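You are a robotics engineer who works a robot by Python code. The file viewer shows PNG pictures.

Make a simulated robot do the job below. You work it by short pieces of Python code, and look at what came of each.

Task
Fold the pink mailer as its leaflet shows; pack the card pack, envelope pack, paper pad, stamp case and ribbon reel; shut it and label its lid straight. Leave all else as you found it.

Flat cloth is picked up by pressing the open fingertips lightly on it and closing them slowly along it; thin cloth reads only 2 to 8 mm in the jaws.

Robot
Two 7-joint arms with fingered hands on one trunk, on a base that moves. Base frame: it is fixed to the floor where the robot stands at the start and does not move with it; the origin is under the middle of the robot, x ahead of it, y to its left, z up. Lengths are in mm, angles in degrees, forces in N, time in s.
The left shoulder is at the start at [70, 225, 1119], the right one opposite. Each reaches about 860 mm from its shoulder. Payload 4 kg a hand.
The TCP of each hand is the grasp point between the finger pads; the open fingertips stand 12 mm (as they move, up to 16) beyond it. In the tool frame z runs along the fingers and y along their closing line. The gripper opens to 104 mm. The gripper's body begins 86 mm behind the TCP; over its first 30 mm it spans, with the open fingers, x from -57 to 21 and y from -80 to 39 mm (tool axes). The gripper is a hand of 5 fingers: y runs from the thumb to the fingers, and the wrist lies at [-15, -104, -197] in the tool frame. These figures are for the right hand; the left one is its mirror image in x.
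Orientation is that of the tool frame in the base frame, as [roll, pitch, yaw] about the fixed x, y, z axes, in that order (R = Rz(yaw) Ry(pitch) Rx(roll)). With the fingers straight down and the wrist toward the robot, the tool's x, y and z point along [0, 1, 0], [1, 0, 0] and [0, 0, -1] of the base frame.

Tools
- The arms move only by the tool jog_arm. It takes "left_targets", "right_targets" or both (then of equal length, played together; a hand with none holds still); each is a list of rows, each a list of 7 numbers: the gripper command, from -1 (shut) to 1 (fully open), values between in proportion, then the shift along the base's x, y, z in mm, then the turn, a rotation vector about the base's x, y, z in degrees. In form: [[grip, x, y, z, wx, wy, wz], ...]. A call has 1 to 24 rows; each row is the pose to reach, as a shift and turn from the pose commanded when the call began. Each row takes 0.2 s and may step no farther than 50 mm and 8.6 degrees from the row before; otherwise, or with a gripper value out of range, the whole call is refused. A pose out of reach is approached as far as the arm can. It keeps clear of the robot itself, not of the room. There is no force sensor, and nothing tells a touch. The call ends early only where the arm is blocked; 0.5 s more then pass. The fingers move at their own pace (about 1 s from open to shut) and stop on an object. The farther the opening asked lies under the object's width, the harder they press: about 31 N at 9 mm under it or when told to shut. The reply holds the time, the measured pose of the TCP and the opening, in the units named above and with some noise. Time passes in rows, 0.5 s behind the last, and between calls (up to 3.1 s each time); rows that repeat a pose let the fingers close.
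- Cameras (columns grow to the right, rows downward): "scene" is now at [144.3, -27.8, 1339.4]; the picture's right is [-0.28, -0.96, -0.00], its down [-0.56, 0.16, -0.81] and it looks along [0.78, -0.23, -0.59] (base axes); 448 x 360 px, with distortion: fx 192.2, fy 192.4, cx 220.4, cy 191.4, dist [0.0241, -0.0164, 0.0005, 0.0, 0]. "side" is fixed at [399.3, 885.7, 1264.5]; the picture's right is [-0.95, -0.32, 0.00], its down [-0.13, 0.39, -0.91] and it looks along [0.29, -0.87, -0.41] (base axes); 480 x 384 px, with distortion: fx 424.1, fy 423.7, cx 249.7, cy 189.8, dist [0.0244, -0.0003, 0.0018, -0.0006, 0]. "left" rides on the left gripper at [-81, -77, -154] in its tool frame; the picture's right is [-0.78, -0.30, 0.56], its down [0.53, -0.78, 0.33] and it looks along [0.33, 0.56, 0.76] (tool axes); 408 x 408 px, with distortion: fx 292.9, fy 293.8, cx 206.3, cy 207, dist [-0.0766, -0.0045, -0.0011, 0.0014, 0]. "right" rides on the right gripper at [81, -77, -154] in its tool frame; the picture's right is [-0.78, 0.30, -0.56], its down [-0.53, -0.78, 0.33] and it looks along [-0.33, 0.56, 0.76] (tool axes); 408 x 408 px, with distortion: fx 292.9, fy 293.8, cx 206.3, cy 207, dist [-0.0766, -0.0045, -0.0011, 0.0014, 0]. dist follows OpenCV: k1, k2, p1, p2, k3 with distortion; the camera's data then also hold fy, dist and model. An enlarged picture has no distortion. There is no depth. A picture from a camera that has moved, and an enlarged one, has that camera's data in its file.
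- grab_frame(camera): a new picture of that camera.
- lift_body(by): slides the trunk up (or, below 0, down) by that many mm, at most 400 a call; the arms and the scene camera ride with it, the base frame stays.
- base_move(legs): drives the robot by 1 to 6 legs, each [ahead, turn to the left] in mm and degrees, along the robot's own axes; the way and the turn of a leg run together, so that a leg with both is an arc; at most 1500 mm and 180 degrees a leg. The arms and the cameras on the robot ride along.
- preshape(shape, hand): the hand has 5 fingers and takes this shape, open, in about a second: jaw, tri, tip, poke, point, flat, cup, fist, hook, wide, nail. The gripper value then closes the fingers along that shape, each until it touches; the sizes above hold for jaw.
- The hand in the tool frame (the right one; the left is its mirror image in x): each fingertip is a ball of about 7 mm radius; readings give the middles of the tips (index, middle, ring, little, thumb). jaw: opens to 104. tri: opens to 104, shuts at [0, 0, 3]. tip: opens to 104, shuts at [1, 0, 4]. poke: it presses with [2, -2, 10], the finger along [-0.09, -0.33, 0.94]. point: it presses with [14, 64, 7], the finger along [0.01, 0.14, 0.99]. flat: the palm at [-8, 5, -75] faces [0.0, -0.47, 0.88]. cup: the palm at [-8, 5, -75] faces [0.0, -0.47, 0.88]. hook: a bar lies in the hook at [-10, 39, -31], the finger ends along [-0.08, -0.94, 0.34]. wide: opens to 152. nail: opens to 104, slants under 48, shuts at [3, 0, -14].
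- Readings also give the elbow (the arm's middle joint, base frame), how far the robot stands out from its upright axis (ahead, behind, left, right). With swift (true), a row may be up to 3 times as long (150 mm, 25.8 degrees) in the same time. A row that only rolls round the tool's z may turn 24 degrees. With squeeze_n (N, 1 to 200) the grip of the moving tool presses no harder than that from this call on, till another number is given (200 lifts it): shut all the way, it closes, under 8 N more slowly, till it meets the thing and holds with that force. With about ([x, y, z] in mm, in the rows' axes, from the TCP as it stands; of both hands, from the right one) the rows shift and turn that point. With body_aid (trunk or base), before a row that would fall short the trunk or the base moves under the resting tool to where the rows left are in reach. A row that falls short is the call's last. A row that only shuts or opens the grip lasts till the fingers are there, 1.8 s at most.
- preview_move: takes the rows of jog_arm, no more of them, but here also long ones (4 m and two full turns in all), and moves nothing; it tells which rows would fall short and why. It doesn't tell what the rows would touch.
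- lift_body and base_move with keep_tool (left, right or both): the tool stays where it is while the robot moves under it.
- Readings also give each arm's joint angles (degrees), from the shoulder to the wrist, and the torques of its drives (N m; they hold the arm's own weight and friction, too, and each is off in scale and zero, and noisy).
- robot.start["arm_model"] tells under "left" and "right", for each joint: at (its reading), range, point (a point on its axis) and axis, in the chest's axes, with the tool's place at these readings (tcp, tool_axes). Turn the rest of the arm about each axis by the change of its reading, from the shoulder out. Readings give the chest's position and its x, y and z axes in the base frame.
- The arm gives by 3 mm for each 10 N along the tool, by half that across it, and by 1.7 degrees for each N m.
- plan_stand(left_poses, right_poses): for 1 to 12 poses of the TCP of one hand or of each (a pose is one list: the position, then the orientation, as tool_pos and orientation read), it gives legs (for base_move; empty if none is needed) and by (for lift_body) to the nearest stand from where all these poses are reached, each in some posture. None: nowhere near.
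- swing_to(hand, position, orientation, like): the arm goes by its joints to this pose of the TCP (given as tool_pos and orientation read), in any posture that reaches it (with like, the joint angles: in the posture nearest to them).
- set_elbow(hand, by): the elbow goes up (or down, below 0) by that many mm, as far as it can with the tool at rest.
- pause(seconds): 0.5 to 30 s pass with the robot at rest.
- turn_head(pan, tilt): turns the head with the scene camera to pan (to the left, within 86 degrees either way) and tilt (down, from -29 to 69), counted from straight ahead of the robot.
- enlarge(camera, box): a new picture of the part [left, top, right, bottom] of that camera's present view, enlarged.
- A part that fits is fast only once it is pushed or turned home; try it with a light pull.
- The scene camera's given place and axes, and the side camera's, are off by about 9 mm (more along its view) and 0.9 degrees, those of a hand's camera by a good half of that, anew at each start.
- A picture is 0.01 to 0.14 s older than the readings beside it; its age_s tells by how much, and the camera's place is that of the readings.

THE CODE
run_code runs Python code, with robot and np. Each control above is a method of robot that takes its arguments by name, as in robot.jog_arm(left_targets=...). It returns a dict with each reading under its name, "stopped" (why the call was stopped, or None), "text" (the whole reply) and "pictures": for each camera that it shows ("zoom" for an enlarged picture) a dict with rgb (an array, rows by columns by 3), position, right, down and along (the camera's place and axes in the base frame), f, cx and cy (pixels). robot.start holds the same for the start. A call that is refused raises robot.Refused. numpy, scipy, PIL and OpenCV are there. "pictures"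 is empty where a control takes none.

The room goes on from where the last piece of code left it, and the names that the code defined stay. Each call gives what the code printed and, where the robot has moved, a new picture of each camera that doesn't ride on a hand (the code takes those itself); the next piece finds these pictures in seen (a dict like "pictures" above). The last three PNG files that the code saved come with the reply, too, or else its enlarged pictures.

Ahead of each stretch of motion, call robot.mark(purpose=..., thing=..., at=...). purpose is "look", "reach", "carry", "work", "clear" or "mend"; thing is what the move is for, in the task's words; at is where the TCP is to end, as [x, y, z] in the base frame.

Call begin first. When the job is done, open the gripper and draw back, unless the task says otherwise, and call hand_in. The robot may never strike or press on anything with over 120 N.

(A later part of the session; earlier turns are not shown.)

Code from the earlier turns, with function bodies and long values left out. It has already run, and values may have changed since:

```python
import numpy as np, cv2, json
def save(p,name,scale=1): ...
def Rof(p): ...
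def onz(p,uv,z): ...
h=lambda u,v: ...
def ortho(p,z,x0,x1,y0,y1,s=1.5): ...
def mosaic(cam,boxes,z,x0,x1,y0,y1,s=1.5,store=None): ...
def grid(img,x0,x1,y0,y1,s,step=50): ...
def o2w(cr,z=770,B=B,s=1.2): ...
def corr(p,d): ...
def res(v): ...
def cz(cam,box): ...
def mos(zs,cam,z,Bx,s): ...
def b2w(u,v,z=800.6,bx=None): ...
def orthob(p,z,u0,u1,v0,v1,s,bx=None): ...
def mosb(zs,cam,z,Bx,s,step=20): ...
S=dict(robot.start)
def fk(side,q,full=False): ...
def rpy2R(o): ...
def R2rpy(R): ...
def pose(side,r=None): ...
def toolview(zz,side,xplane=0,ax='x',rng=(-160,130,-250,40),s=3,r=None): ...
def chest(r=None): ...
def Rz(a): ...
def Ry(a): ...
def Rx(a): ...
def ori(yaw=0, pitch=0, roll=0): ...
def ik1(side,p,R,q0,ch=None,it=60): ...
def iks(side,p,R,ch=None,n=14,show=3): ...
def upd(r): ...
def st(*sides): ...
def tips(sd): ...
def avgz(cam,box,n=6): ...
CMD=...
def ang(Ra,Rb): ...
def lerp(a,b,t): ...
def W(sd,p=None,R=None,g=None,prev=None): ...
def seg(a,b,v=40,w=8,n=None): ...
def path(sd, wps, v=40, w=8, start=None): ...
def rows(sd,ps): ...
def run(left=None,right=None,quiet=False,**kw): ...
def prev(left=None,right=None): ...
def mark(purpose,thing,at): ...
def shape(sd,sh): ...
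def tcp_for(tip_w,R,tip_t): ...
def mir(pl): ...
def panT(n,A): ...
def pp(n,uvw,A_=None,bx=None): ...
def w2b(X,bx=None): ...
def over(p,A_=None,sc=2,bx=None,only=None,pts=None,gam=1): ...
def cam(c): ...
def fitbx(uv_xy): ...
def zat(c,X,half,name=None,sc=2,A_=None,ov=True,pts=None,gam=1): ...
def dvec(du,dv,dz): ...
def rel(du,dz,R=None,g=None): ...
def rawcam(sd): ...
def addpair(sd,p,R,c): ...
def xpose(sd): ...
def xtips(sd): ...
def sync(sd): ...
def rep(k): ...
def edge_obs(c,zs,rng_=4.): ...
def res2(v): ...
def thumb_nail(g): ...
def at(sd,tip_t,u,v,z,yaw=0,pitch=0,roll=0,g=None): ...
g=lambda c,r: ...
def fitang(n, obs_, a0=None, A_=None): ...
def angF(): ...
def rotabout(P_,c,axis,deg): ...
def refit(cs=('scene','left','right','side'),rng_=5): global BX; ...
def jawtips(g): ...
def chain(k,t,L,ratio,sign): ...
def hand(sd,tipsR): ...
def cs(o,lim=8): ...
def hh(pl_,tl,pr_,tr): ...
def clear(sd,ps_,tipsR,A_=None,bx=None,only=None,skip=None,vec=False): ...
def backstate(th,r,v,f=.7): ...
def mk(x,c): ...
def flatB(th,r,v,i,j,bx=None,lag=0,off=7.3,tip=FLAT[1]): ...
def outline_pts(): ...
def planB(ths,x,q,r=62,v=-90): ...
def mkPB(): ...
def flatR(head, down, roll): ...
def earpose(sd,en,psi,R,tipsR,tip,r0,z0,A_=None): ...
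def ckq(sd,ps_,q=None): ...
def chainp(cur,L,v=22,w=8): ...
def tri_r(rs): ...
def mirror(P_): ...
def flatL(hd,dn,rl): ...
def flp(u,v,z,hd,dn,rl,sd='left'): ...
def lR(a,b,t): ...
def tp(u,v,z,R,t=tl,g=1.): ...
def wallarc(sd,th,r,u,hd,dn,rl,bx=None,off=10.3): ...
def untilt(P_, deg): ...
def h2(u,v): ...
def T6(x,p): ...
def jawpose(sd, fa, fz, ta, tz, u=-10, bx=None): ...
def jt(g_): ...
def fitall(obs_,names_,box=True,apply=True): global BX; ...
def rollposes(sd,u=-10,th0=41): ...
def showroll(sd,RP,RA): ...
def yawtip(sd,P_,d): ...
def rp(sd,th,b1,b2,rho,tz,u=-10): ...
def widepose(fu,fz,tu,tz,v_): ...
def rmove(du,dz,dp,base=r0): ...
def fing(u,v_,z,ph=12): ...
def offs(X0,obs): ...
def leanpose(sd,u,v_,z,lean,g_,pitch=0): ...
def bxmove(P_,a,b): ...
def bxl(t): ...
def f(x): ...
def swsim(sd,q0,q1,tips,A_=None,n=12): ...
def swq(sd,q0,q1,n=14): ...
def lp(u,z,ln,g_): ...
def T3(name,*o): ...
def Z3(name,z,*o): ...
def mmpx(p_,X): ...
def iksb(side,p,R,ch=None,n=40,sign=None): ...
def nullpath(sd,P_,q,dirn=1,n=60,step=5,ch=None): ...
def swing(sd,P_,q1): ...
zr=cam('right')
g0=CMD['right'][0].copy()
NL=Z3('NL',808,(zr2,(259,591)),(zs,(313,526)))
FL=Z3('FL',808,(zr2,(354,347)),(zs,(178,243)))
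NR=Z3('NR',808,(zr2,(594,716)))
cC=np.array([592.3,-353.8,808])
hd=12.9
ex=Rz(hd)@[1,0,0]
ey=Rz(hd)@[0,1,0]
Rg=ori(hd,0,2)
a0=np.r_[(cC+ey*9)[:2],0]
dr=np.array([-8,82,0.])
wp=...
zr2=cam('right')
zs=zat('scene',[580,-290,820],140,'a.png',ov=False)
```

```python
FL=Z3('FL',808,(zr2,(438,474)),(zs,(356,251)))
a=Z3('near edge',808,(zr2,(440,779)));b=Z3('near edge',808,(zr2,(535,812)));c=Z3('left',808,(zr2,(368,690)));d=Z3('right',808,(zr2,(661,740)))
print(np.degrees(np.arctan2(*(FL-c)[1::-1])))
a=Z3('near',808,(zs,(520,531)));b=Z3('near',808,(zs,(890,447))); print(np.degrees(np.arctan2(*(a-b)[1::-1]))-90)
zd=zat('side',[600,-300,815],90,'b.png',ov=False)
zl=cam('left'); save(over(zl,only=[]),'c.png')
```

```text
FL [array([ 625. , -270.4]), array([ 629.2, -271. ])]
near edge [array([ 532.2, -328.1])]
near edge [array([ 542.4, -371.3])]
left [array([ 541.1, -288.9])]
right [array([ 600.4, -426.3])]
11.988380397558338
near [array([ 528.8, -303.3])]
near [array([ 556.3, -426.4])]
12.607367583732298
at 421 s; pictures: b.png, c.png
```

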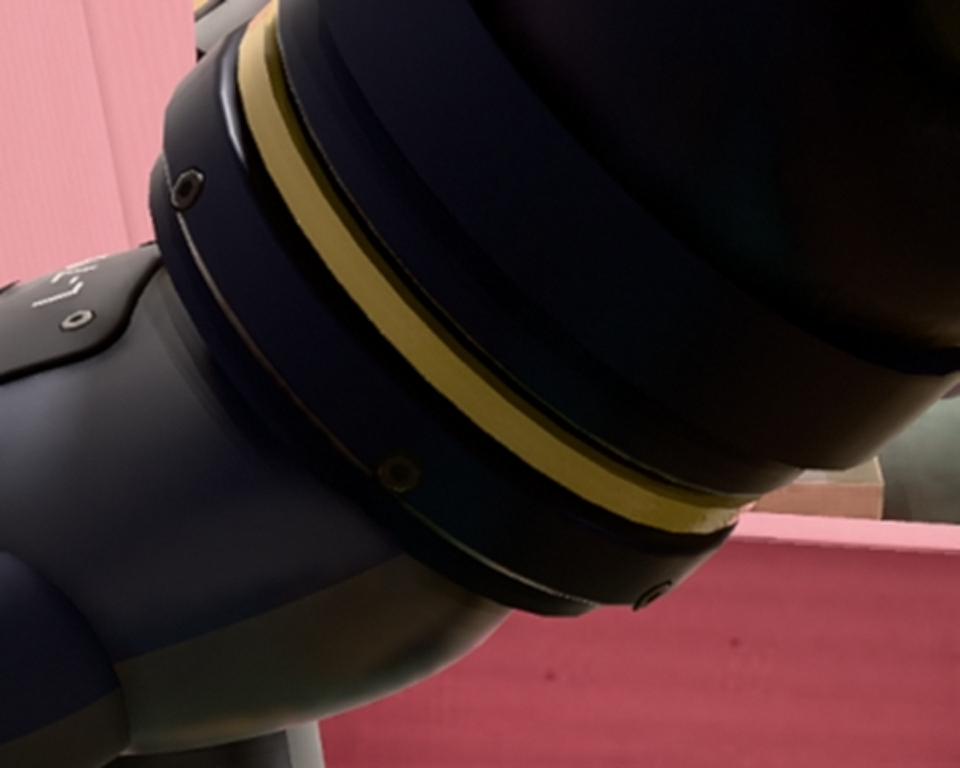

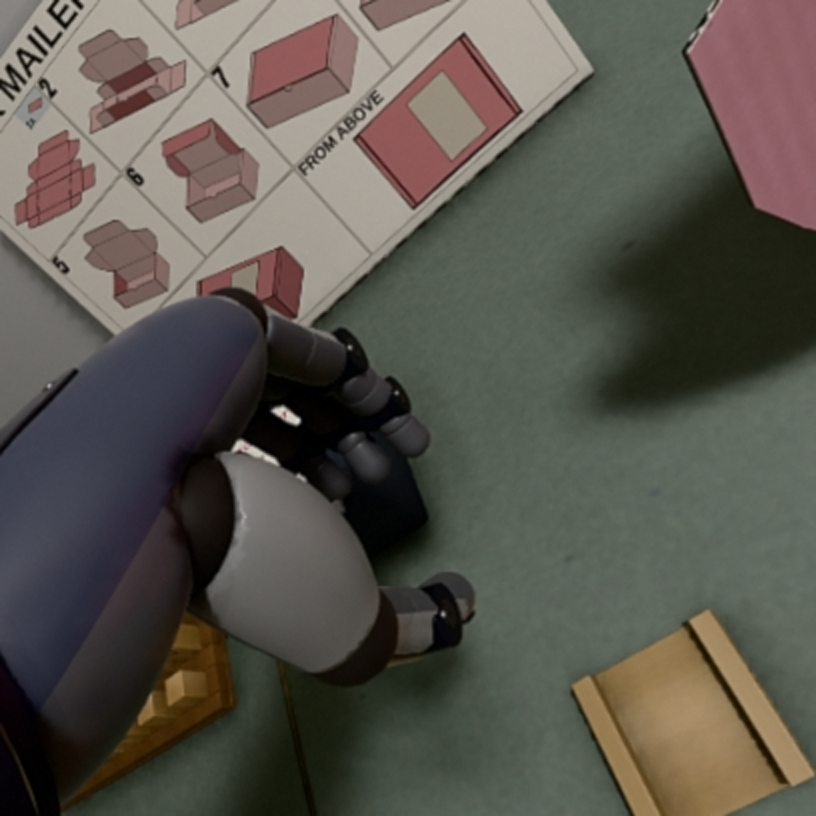

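```python
hd=12.7; ex=Rz(hd)@[1,0,0]; ey=Rz(hd)@[0,1,0]
FL=np.array([626.,-270.6,808]); cC=FL-ex*52.6-ey*74; print(cC,'env corner',(np.array([657,-346.3,808])-cC)@np.c_[ex,ey])
gC=cC+ey*32
Rg=ori(hd,-.6,3)
Pg=[np.r_[gC[:2],807.5],Rg,.6]
pth=path('right',[(Pg[0]+[0,0,24],Rg,.6,30),(Pg[0]+[0,0,8],Rg,.6,16),(Pg[0],Rg,.6),(Pg[0],Rg,.6),(Pg[0],Rg,-1)])
mark('mend','card pack',Pg[0])
run(right=pth,squeeze_n=20)
print(S['right_fingertips'],S['right_finger_gap']); print(np.round(xtips('right'),1))
zr=cam('right')
if 102<S['right_finger_gap']<109:
    g0=Pg[0]
    wp=[(g0+[0,0,2]+ey*6,None,-1),(g0+[0,0,3.5]+ey*55+ex*2,None,-1,18),(g0+[0,0,10]+ey*62+ex*2,None,-1),(g0+[0,0,20]+ey*68+ex*2,None,-1)]
    mark('carry','card pack',wp[-1][0])
    run(right=path('right',wp))
    print(S['right_fingertips'],S['right_finger_gap'])
zr2=cam('right'); save(np.hstack([over(zr,only=[],gam=.7),over(zr2,only=[],gam=.7)]),'c.png')
zs=zat('scene',[580,-290,820],140,'a.png',ov=False)
```

```text
[ 590.96 -354.35  808.  ] env corner [66.2  -6.66]
right t 423.8 pos [ 585.99 -322.53  811.31] err(box) [2.14 0.28 3.81] rot err [ 0.26 -0.76  0.25] gap 105.8 q [ 48.  67. -90. 101.  30. -26.  56.]
[[6.4, 59.8, 2.0], [-11.4, 63.7, 1.8], [-27.4, 59.3, -1.0], [-43.8, 35.8, -12.1], [0.5, -60.6, 0.8]] 105.8
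[[ 642.8 -302.8  809.9]
 [ 650.6 -319.2  809.1]
 [ 649.9 -335.9  811. ]
 [ 630.8 -357.7  821.2]
 [ 526.8 -335.6  810.3]]
right t 425.5 pos [ 570.28 -256.13  828.67] err(box) [-0.6   0.32  1.17] rot err [0.15 0.02 0.18] gap 52.0 q [ 46.  64. -86. 110.  24. -39.  62.]
[[5.2, 35.7, 6.0], [-11.1, 45.5, 4.2], [-27.1, 51.9, 0.8], [-43.2, 48.3, -14.0], [1.2, -20.5, 3.7]] 52.0
at 427 s; pictures: scene, side, c.png, a.png
```

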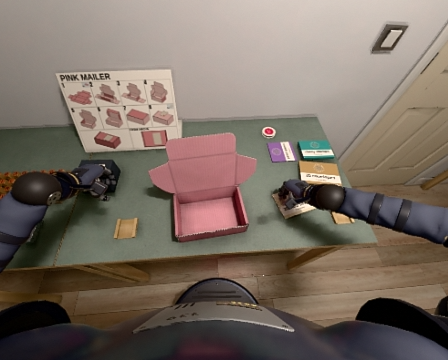

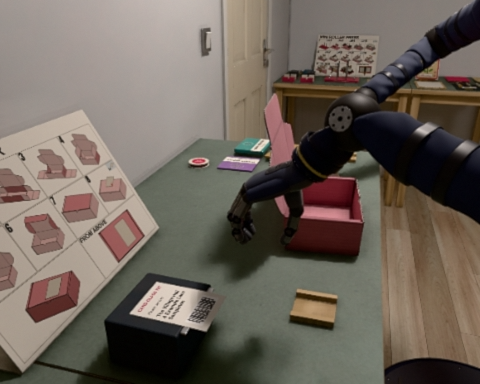

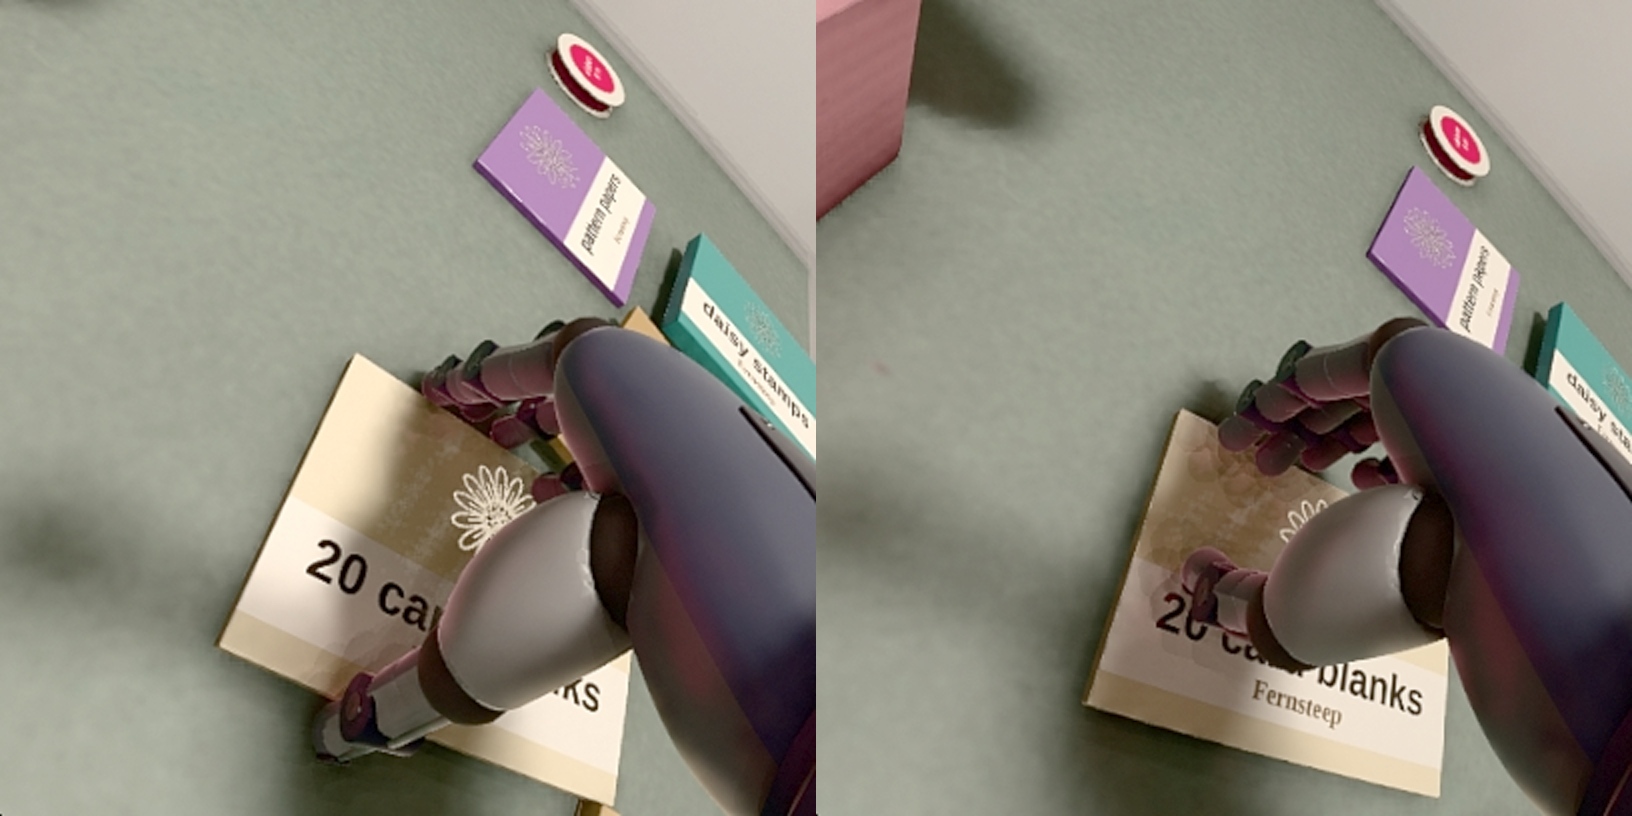

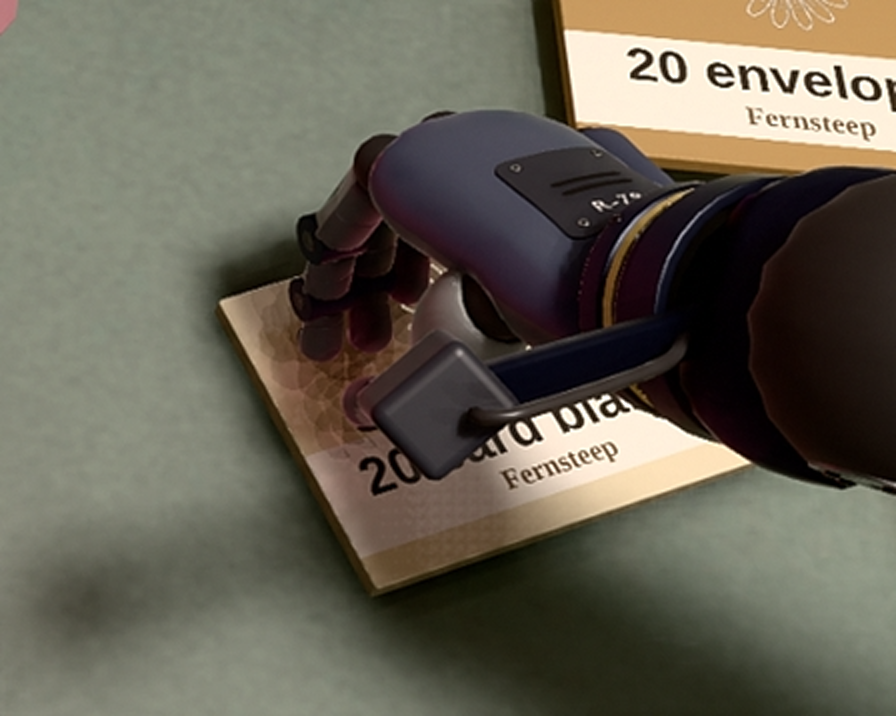

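```python
NL=Z3('NL',807.5,(zr2,(1087-816,705)),(zs,(373,592))); FL=Z3('FL',807.5,(zr2,(1182-816,409)),(zs,(219,300))); NR=Z3('NR',807.5,(zr2,(1440-816,797)))
print(np.linalg.norm(FL-NL),np.linalg.norm(NR-NL),np.degrees(np.arctan2(*(FL-NL)[1::-1])),np.degrees(np.arctan2(*(NR-NL)[1::-1]))+90,(FL+NR)/2)
ze=zat('scene',[400,-280,800],170,'a.png',ov=False)
save(robot.start['pictures']['scene'],'b.png',2)
ze2=zat('side',[400,-200,800],100,'c.png',ov=False)
```

```text
NL [array([ 506.6, -254.6]), array([ 507.6, -254.3])]
FL [array([ 606.7, -222.8]), array([ 609.6, -222.9])]
NR [array([ 552.7, -394.8])]
105.8727841687663 147.6122935813805 17.361604875600495 17.990657168743496 [ 580.44 -308.85  807.5 ]
at 427 s; pictures: a.png, b.png, c.png
```

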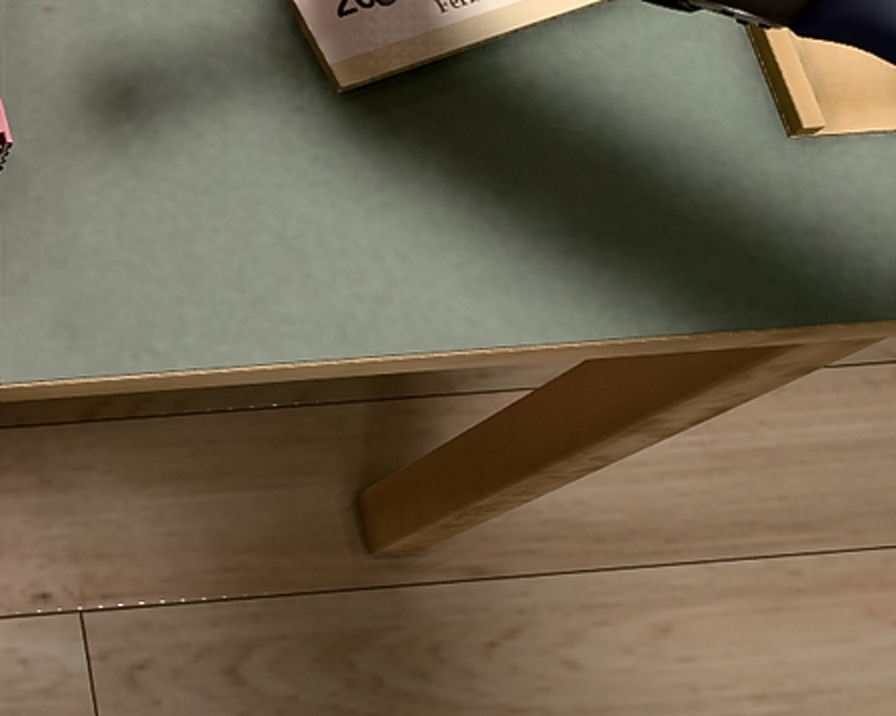

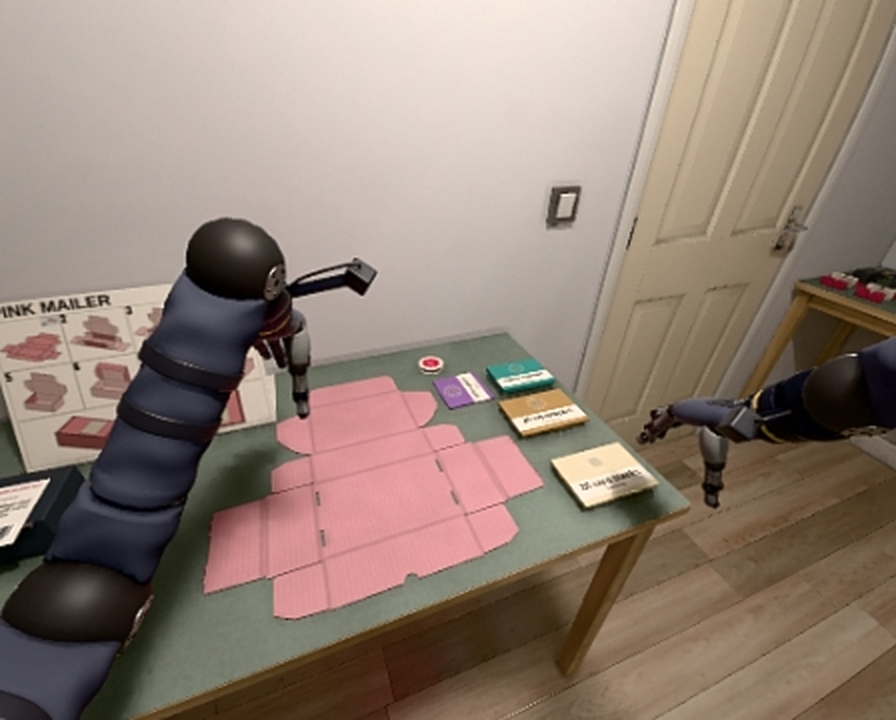

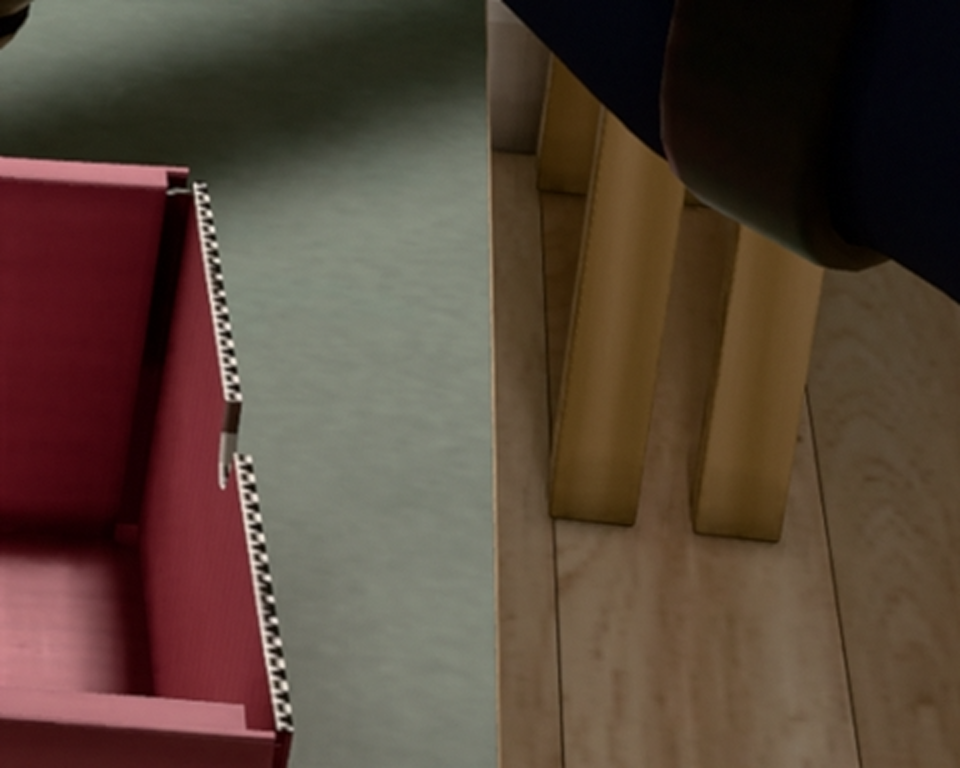

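```python
E1=Z3('e',800,(ze,(2,384)));E2=Z3('e',800,(ze,(890,321)));E3=Z3('e',800,(ze2,(488,60)));E4=Z3('e',800,(ze2,(498,760)))
ey_t=np.degrees(np.arctan2(*(E1-E2)[1::-1])); print(ey_t)
def edge_x(y): return E1[0]+(E2[0]-E1[0])*(y-E1[1])/(E2[1]-E1[1])
cC=np.array([580.9,-308.8,807.5]); hd=17.7; ex=Rz(hd)@[1,0,0]; ey=Rz(hd)@[0,1,0]
for yy in (-250,-300):
  Pa=[np.r_[(cC+ey*50)[:2],811],ori(hd,1,0),.4]
  Pb=[np.array([edge_x(yy)-36,yy,811]),ori(ey_t,1,0),.4]
  pth=seg(CMD['right'],Pa,30)+seg(Pa,Pb,20,6)
  c=ckq('right',pth); print([int(a) for a,_ in c]); 
  for a,q in c[::3]+c[-1:]: print(q)
  prev(right=pth)
```

```text
e [array([ 394.5, -108.8])]
e [array([ 413.9, -451.4])]
e [array([ 410.4, -399.9])]
e [array([388.8, -31.6])]
93.24412710508396
[1, 1, 1, 1, 1, 1, 1, 1, 1, 1, 1, 1, 1, 1]
[ 44.  63. -87. 109.  19. -36.  61.]
[ 49.  69. -95. 112.  25. -23.  43.]
[  63.   71. -115.  113.   42.  -12.   16.]
[  83.   68. -141.  115.   98.   -5.  -50.]
[  73.   73. -130.  116.  109.  -19.  -77.]
[  72.   73. -130.  117.  109.  -22.  -82.]
every row is in reach
[1, 1, 1, 1, 1, 1, 1, 1, 1, 1, 1, 1, 1, 1]
[ 44.  63. -87. 109.  19. -36.  61.]
[ 50.  70. -96. 111.  27. -21.  41.]
[  72.   72. -125.  111.   52.   -7.    7.]
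[  88.   71. -147.  111.  -34.    8.   82.]
[  88.   74. -147.  112.  -45.   20.   75.]
[  88.   75. -147.  112.  -48.   24.   73.]
every row is in reach
at 427 s; pictures: scene, side
```

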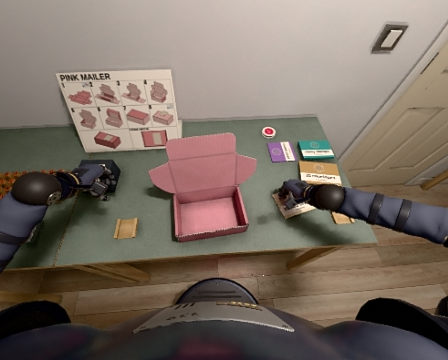

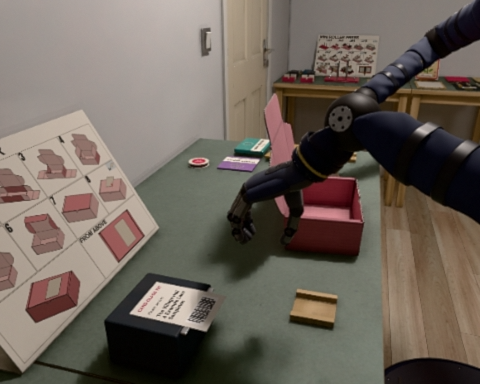

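```python
gC=cC+ey*52
Rg=ori(hd,1.2,2)
def gw(w): return (w-2.2)/76.5-1+0.02   # wide: opening -> gripper value (0.62 read 123)
gw=lambda w: w/76.-1
Pa=[np.r_[gC[:2],809.6],Rg,gw(112)]
mark('mend','card pack',Pa[0])
upd(robot.set_elbow(hand='right',by=-90)); print(S['right_joint angles'],S['right_elbow'])
pth=path('right',[(Pa[0]+[0,0,22],Rg,gw(114)),(Pa[0]+[0,0,22],Rg,gw(114))])
run(right=pth[:1]+[[Pa[0]+[0,0,20],Rg,gw(114)],[Pa[0]+[0,0,18],Rg,gw(114)]],squeeze_n=200)
print(S['right_fingertips'],S['right_finger_gap'])
zr=cam('right'); save(over(zr,only=[],gam=.7,pts=xtips('right')),'c.png')
print(np.round((xtips('right')-cC)@np.c_[ex,ey,[0,0,1]],1))
```

```text
[12.4, 54.8, -41.7, 110.0, 30.5, -48.1, 36.2] [231.4, -488.9, 1087.1]
right t 429.7 pos [ 564.55 -257.74  827.97] err(box) [-0.3   1.59  0.37] rot err [ 0.29 -0.13  0.17] gap 113.4 q [ 12.  57. -43. 111.  31. -43.  32.]
[[6.3, 64.2, 1.5], [-11.2, 64.0, 1.7], [-27.7, 64.7, -1.7], [-42.9, 61.0, -22.1], [1.4, -64.0, -0.6]] 113.4
[[ 64.1  60.1  20.8]
 [ 64.   42.6  19.9]
 [ 64.7  26.   22.7]
 [ 60.5  10.   42.4]
 [-64.1  54.9  19.6]]
at 430 s; pictures: scene, side, c.png
```

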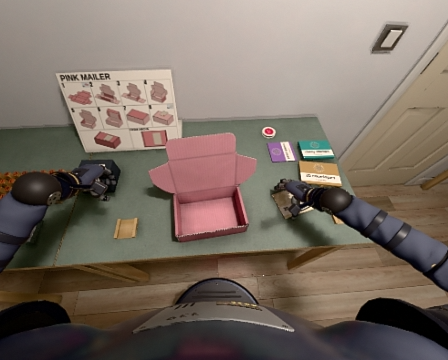

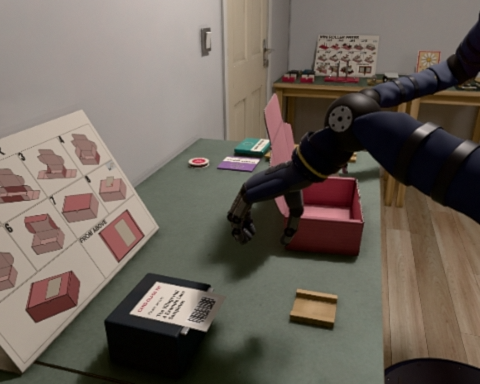

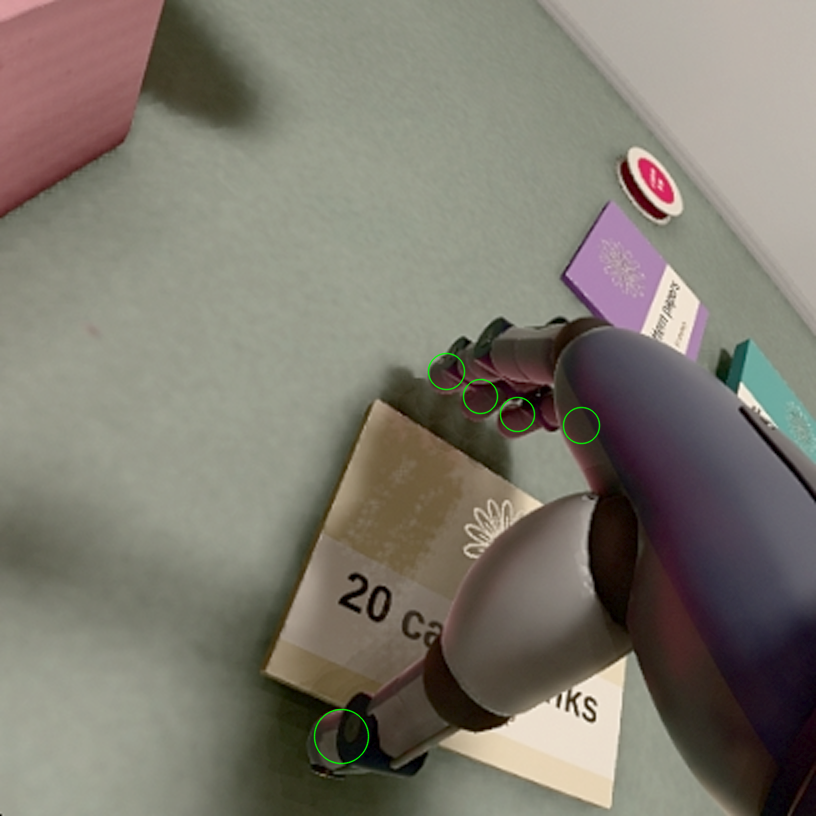

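```python
NL=Z3('NL',807.5,(zr,(266,673))); FL=Z3('FL',807.5,(zr,(377,400))); NR=Z3('NR',807.5,(zr,(611,807))); print((FL+NR)/2,np.degrees(np.arctan2(*(FL-NL)[1::-1])),np.degrees(np.arctan2(*(NR-NL)[1::-1]))+90)
Pa[0][:2]+=((FL+NR)/2-cC)[:2]-ey[:2]*1.0
run(right=[[Pa[0]+[0,0,6],Rg,gw(114)],[Pa[0]+[0,0,0],Rg,gw(114)]])
print(np.round(xtips('right')[:,2],1))
run(right=[[Pa[0],Rg,gw(101)]])
print(S['right_fingertips'],S['right_finger_gap']); print(np.round(xtips('right')[:,2],1))
zr=zat('right',xtips('right')[4],35,'b.png',ov=False,gam=.6)
zr=zat('right',xtips('right')[1],35,'c.png',ov=False,gam=.6)
```

```text
NL [array([ 506.7, -253.8])]
FL [array([ 606. , -222.1])]
NR [array([ 552.7, -392.6])]
[ 579.32 -307.32  807.5 ] 17.739536137157476 18.34889480847106
right t 430.5 pos [ 563.32 -258.64  809.79] err(box) [-0.48  0.17  0.19] rot err [ 0.19 -0.03  0.1 ] gap 115.4 q [ 10.  56. -43. 108.  30. -41.  32.]
[810.  809.1 813.  831.5 809.3]
right t 431.8 pos [ 561.92 -258.73  812.03] err(box) [-1.88  0.29  2.43] rot err [ 0.21 -0.06  0.24] gap 101.6 q [ 11.  56. -43. 108.  30. -41.  32.]
[[5.6, 57.3, 3.7], [-10.6, 57.9, 4.2], [-27.4, 57.1, 0.2], [-42.7, 51.5, -16.1], [-0.2, -58.1, 1.4]] 101.6
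[809.9 808.8 812.1 827.7 809.3]
at 432 s; pictures: scene, side, b.png, c.png
```

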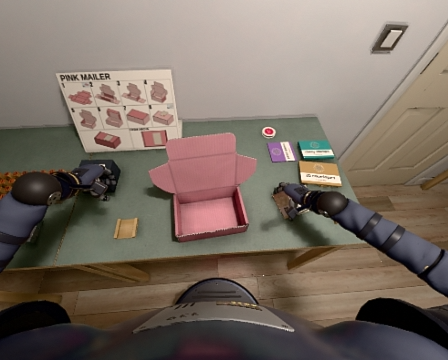

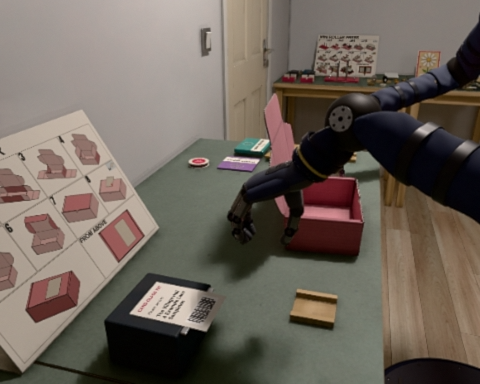

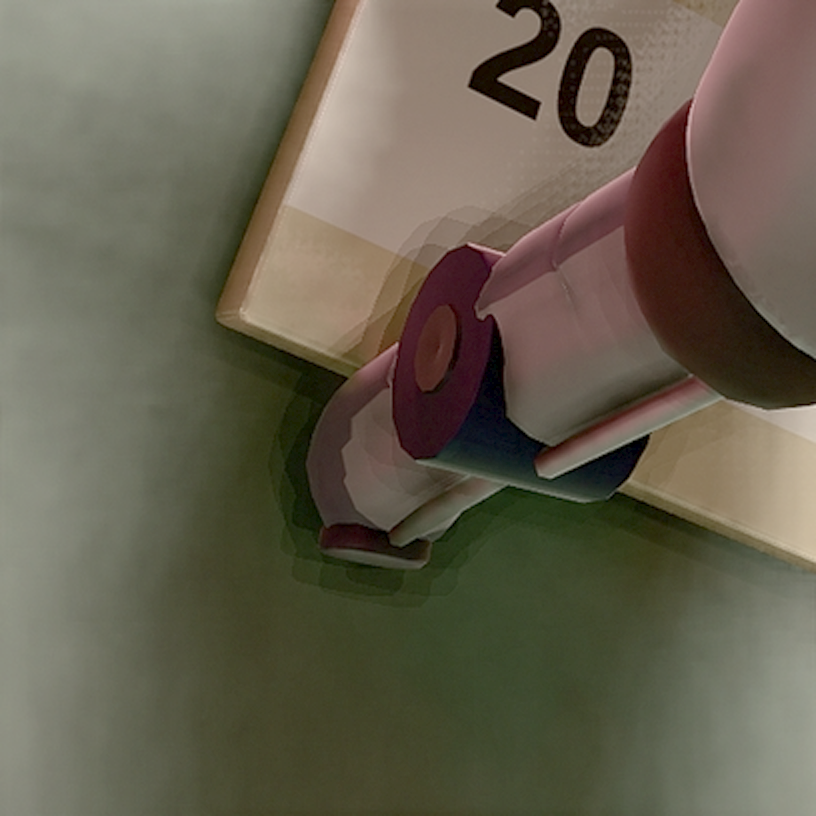

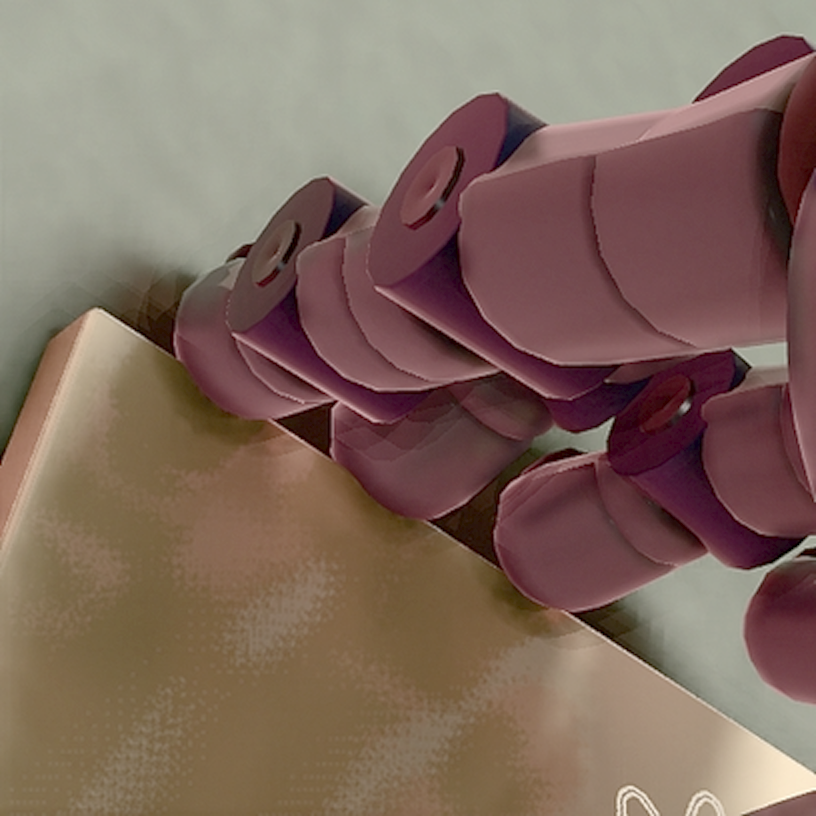

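```python
p0=CMD['right'][0].copy(); z_=811.0
nE=Rz(ey_t)@[0,1,0]  # points off the table toward the robot
print(nE)
pE=np.array([edge_x(-262),-262,z_])
p1=pE+nE*8
n=14; pth=[]
for i in range(1,n+1):
    s=i/n; h_=ey_t+(hd-ey_t)*(1-s)**1.45
    pth.append([np.r_[(p0+(p1-p0)*s)[:2],z_],ori(h_,1.2,2),gw(101)])
print(ckq('right',pth)[-1],min(clear('right',P_,np.array(S['right_fingertips']))['oR'][0] for P_ in pth))
if prev(right=pth):
    mark('carry','card pack',p1)
    run(right=pth); print(S['right_fingertips'],S['right_finger_gap']); print(np.round(xtips('right')[:,2],1))
    zr=cam('right'); save(over(zr,only=[],gam=.7),'c.png')
    zs=zat('scene',[440,-262,810],130,'a.png',ov=False)
```

```text
[-1.   -0.06  0.  ]
(True, array([ 22.,  73., -67., 111., 101., -43., -79.])) 87.23383298716023
every row is in reach
right t 435.1 pos [ 395.35 -261.52  814.05] err(box) [0.33 0.89 3.05] rot err [ 0.26 -0.07 -0.22] gap 102.5 q [ 20.  73. -64. 112. 100. -43. -79.]
[[5.6, 57.3, 3.7], [-11.5, 56.5, 3.6], [-26.5, 54.2, 0.1], [-42.7, 51.5, -16.1], [0.3, -58.8, 2.0]] 102.5
[812.  811.5 814.4 830.  810.6]
at 435 s; pictures: scene, side, c.png, a.png
```

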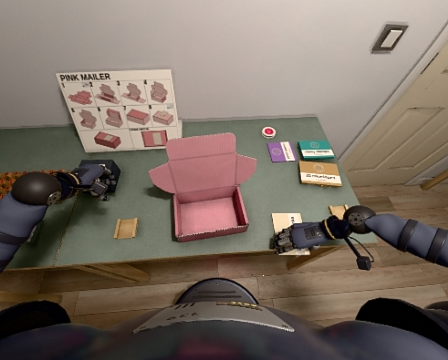

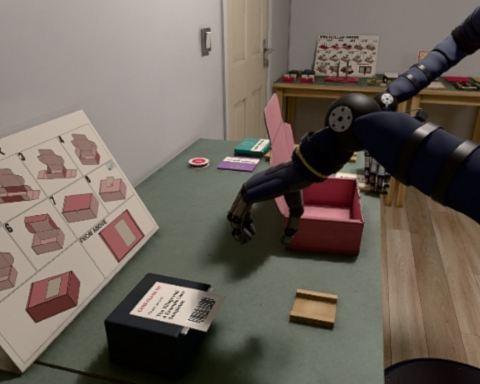

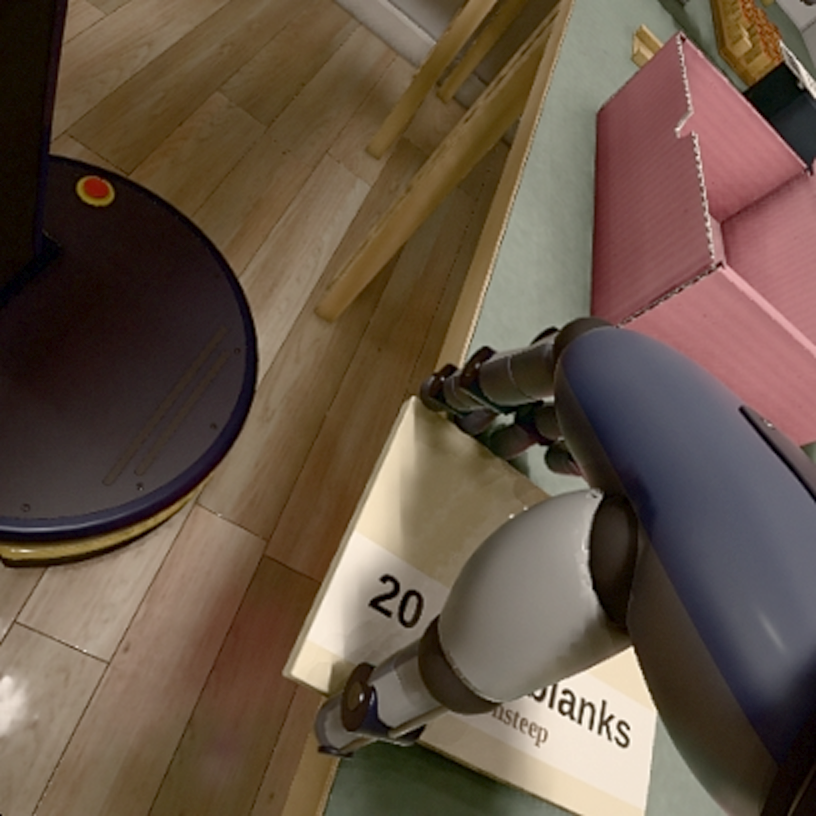

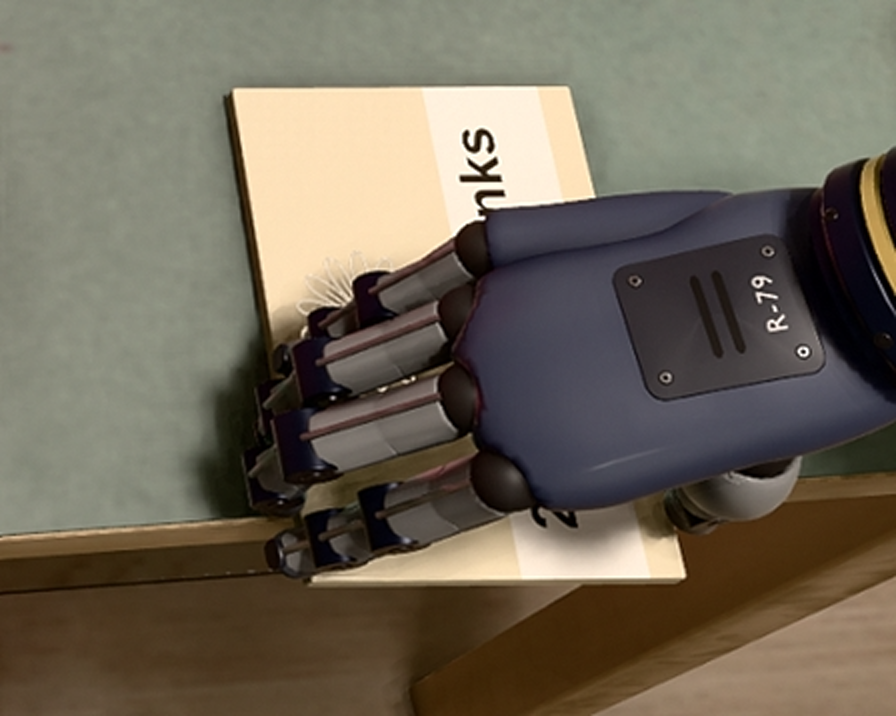

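```python
a=T3('near-left',(zs,(309,581)),(zr,(415,397))); b=T3('near-right',(zs,(686,578)),(zr,(286,673)))
for z_ in (807.5,):
    c=Z3('far-left',z_,(zs,(233,88))); d=Z3('far-right',z_,(zs,(569,86))); a2=Z3('nl',z_,(zs,(309,581)),(zr,(415,397))); b2=Z3('nr',z_,(zs,(686,578)),(zr,(286,673)))
print(np.linalg.norm(c-d),np.linalg.norm(a2-b2),np.linalg.norm(c-a2),np.linalg.norm(d-b2))
cen=(a2+b2+c+d)/4; print(cen,cen[0]-edge_x(cen[1]),np.degrees(np.arctan2(*(c-d)[1::-1])))
Z3('edge',800,(zr,(470,345)),);Z3('edge',800,(zr,(560,35)),);Z3('edge',800,(zr,(325,810)),)
print(edge_x(-180),edge_x(100),edge_x(-330))
zd=zat('side',[440,-262,810],90,'b.png',ov=False)
```

```text
near-left [ 381.  -209.5  805. ] [0.3, 0.3]
near-right [ 379.5 -316.   804.5] [0.7, 0.7]
far-left [array([ 530. , -210.1])]
far-right [array([ 529.7, -315.9])]
nl [array([ 380.1, -208.7]), array([ 380.4, -211.6])]
nr [array([ 379.6, -314.8]), array([ 377.7, -316.4])]
105.75399532699254 105.52980009579427 149.7081807277848 151.00532509364783
[ 454.65 -262.94  807.5 ] 51.452768469032776 89.82491021607628
edge [array([ 397. , -163.2])]
edge [array([373.9, 196.8])]
edge [array([ 406.5, -342.7])]
398.49510070439203 382.6243412225161 406.9972932839684
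at 435 s; pictures: b.png
```

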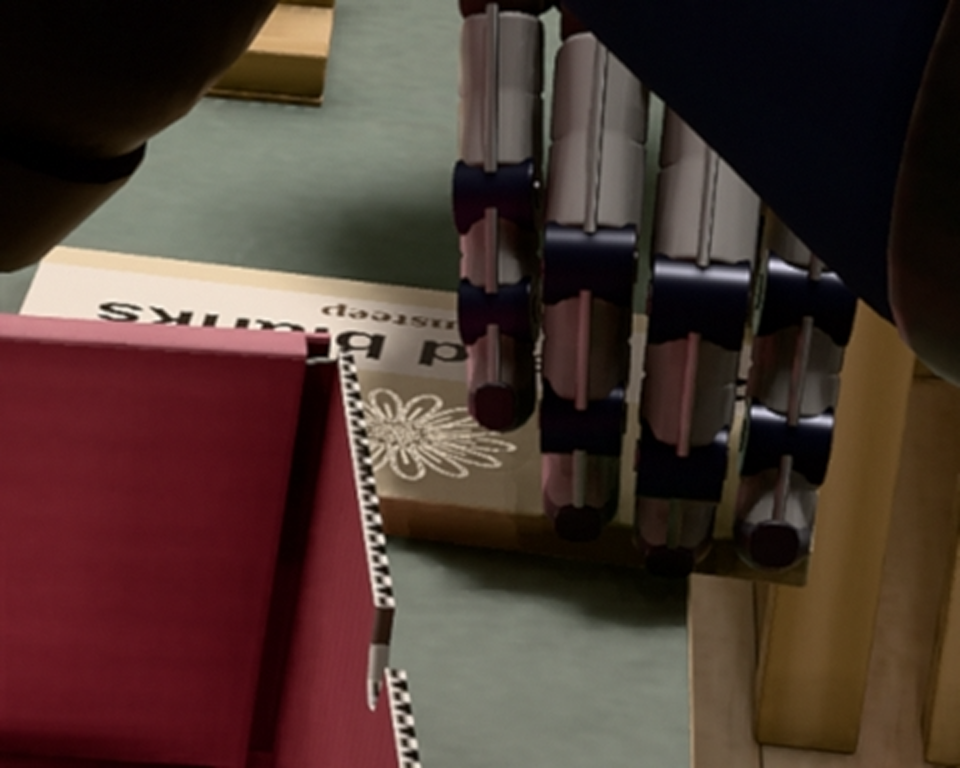

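```python
T105=np.array([[5.8,59.5,2.7],[-11,59.5,3.2],[-27.3,59.5,0],[-42.8,55,-18.5],[.4,-59.7,1.3]])
Rl=ori(91,2,-14)
P_=np.array([394.0,-262.8,807.6])
print(np.round(P_+T105@Rl.T,1),edge_x(-203),edge_x(-322))
cur=CMD['right']
p1=[cur[0]+[0,0,2],cur[1],gw(113)]
p2=[P_+[-1,0,3],lR(cur[1],Rl,.5),gw(113)]
p3=[P_,Rl,gw(113)]
mark('mend','card pack',P_)
run(right=[p1,p1,p2,p3,p3,[P_,Rl,-1]],squeeze_n=12)
print(S['right_fingertips'],S['right_finger_gap']); print(np.round(xtips('right'),1))
zd=zat('side',[420,-232,810],70,'b.png',ov=False,gam=.7)
zr=cam('right'); save(over(zr,only=[],gam=.7),'c.png')
```

```text
[[ 387.5 -203.3  805.6]
 [ 403.9 -203.   809.2]
 [ 418.9 -202.9  816.2]
 [ 429.6 -207.8  837.8]
 [ 395.5 -322.4  804.2]] 399.79877023326037 406.54384301305765
right t 437.4 pos [ 394.02 -263.54  810.28] err(box) [-0.1  -0.73  2.68] rot err [-0.13  0.06  0.07] gap 98.9 q [ 11.  79. -65. 118.  97. -21. -88.]
[[6.2, 59.4, 2.6], [-10.7, 59.7, 2.9], [-26.5, 54.2, 0.1], [-42.4, 52.6, -15.8], [0.2, -61.3, -0.2]] 98.9
[[ 387.  -204.2  808.1]
 [ 403.5 -203.6  811.9]
 [ 418.3 -208.9  818.3]
 [ 429.9 -210.8  837.5]
 [ 395.4 -324.8  808.5]]
at 437 s; pictures: scene, side, b.png, c.png
```

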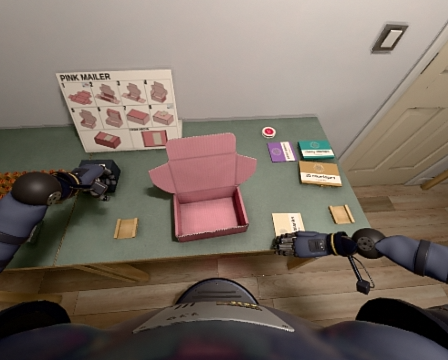

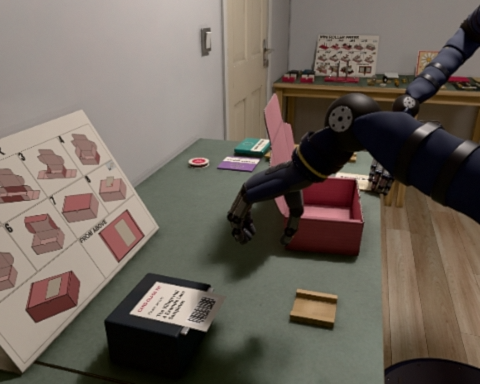

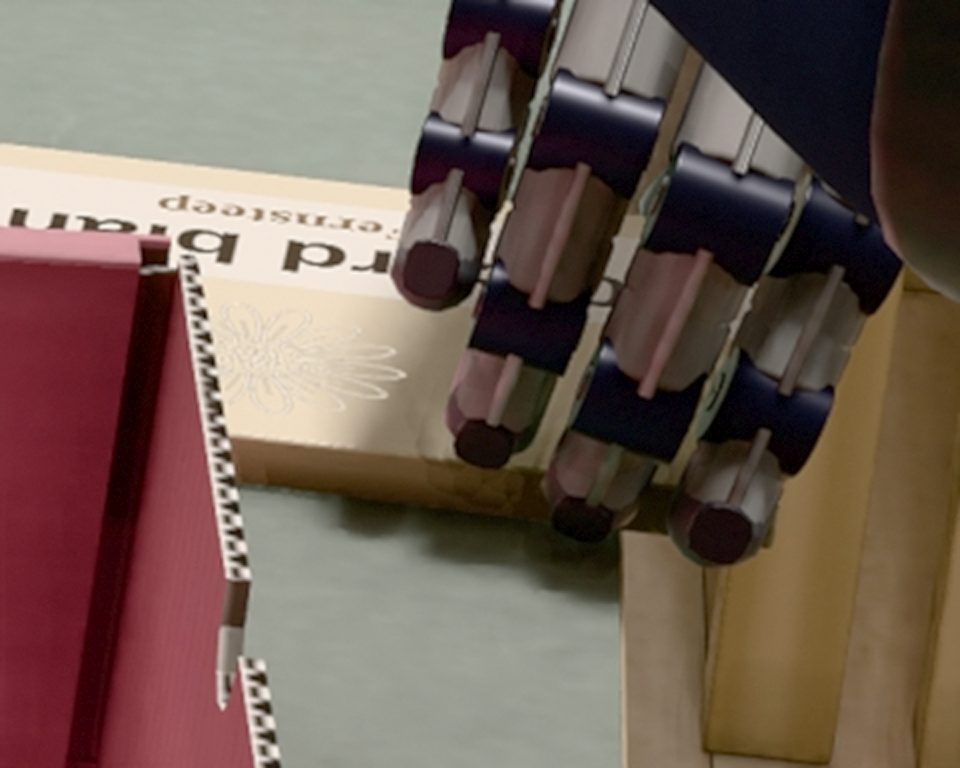

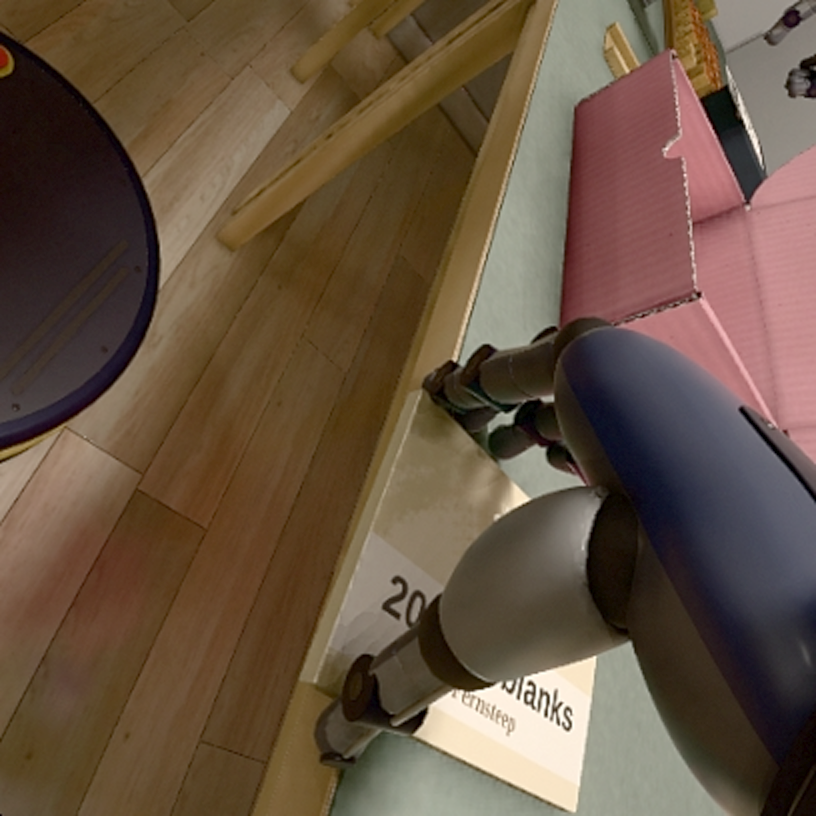

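```python
a=Z3('nl',807.5,(zr,(420,391))); b=Z3('nr',807.5,(zr,(303,680))); c=Z3('fr',807.5,(zr,(577,811)))
print(np.linalg.norm(a-b),np.linalg.norm(b-c),np.degrees(np.arctan2(*(c-b)[1::-1])))
T3('index',(zd,(722,510)),(zr,(442,388)))
oh=edge_x(-263)-(a[0]+b[0])/2; print('overhang',oh)
d_=57-oh
p0=CMD['right'][0].copy()
mark('carry','card pack',p0+[-d_,0,1])
run(right=path('right',[(p0+[-4,0,.8],None,-1),(p0+[-d_,0,1.3],None,-1,11)]))
print(S['right_fingertips'],S['right_finger_gap']); print(np.round(xtips('right'),1))
zd=zat('side',[400,-232,810],70,'b.png',ov=False,gam=.7)
zr=cam('right'); save(over(zr,only=[],gam=.7),'c.png')
zs=zat('scene',[420,-262,810],130,'a.png',ov=False)
```

```text
nl [array([ 379.2, -215.4])]
nr [array([ 376.4, -319.2])]
fr [array([ 527.6, -316.4])]
103.81578035428635 151.26195713355017 1.0673063284004642
index [ 387.  -206.6  807.8] [1.0, 1.0]
overhang 25.406061684722374
right t 438.6 pos [ 363.34 -262.2   810.56] err(box) [1.01 0.45 1.66] rot err [-0.14 -0.04  0.  ] gap 101.6 q [  8.  82. -67. 121.  95. -16. -88.]
[[6.2, 59.4, 2.6], [-10.7, 59.7, 2.9], [-26.5, 54.2, 0.1], [-42.4, 52.6, -15.8], [0.8, -58.7, 1.7]] 101.6
[[ 356.4 -202.9  808.4]
 [ 372.9 -202.3  812.2]
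 [ 387.7 -207.6  818.6]
 [ 399.3 -209.5  837.8]
 [ 364.5 -320.8  806.9]]
at 439 s; pictures: scene, side, b.png, c.png, a.png
```

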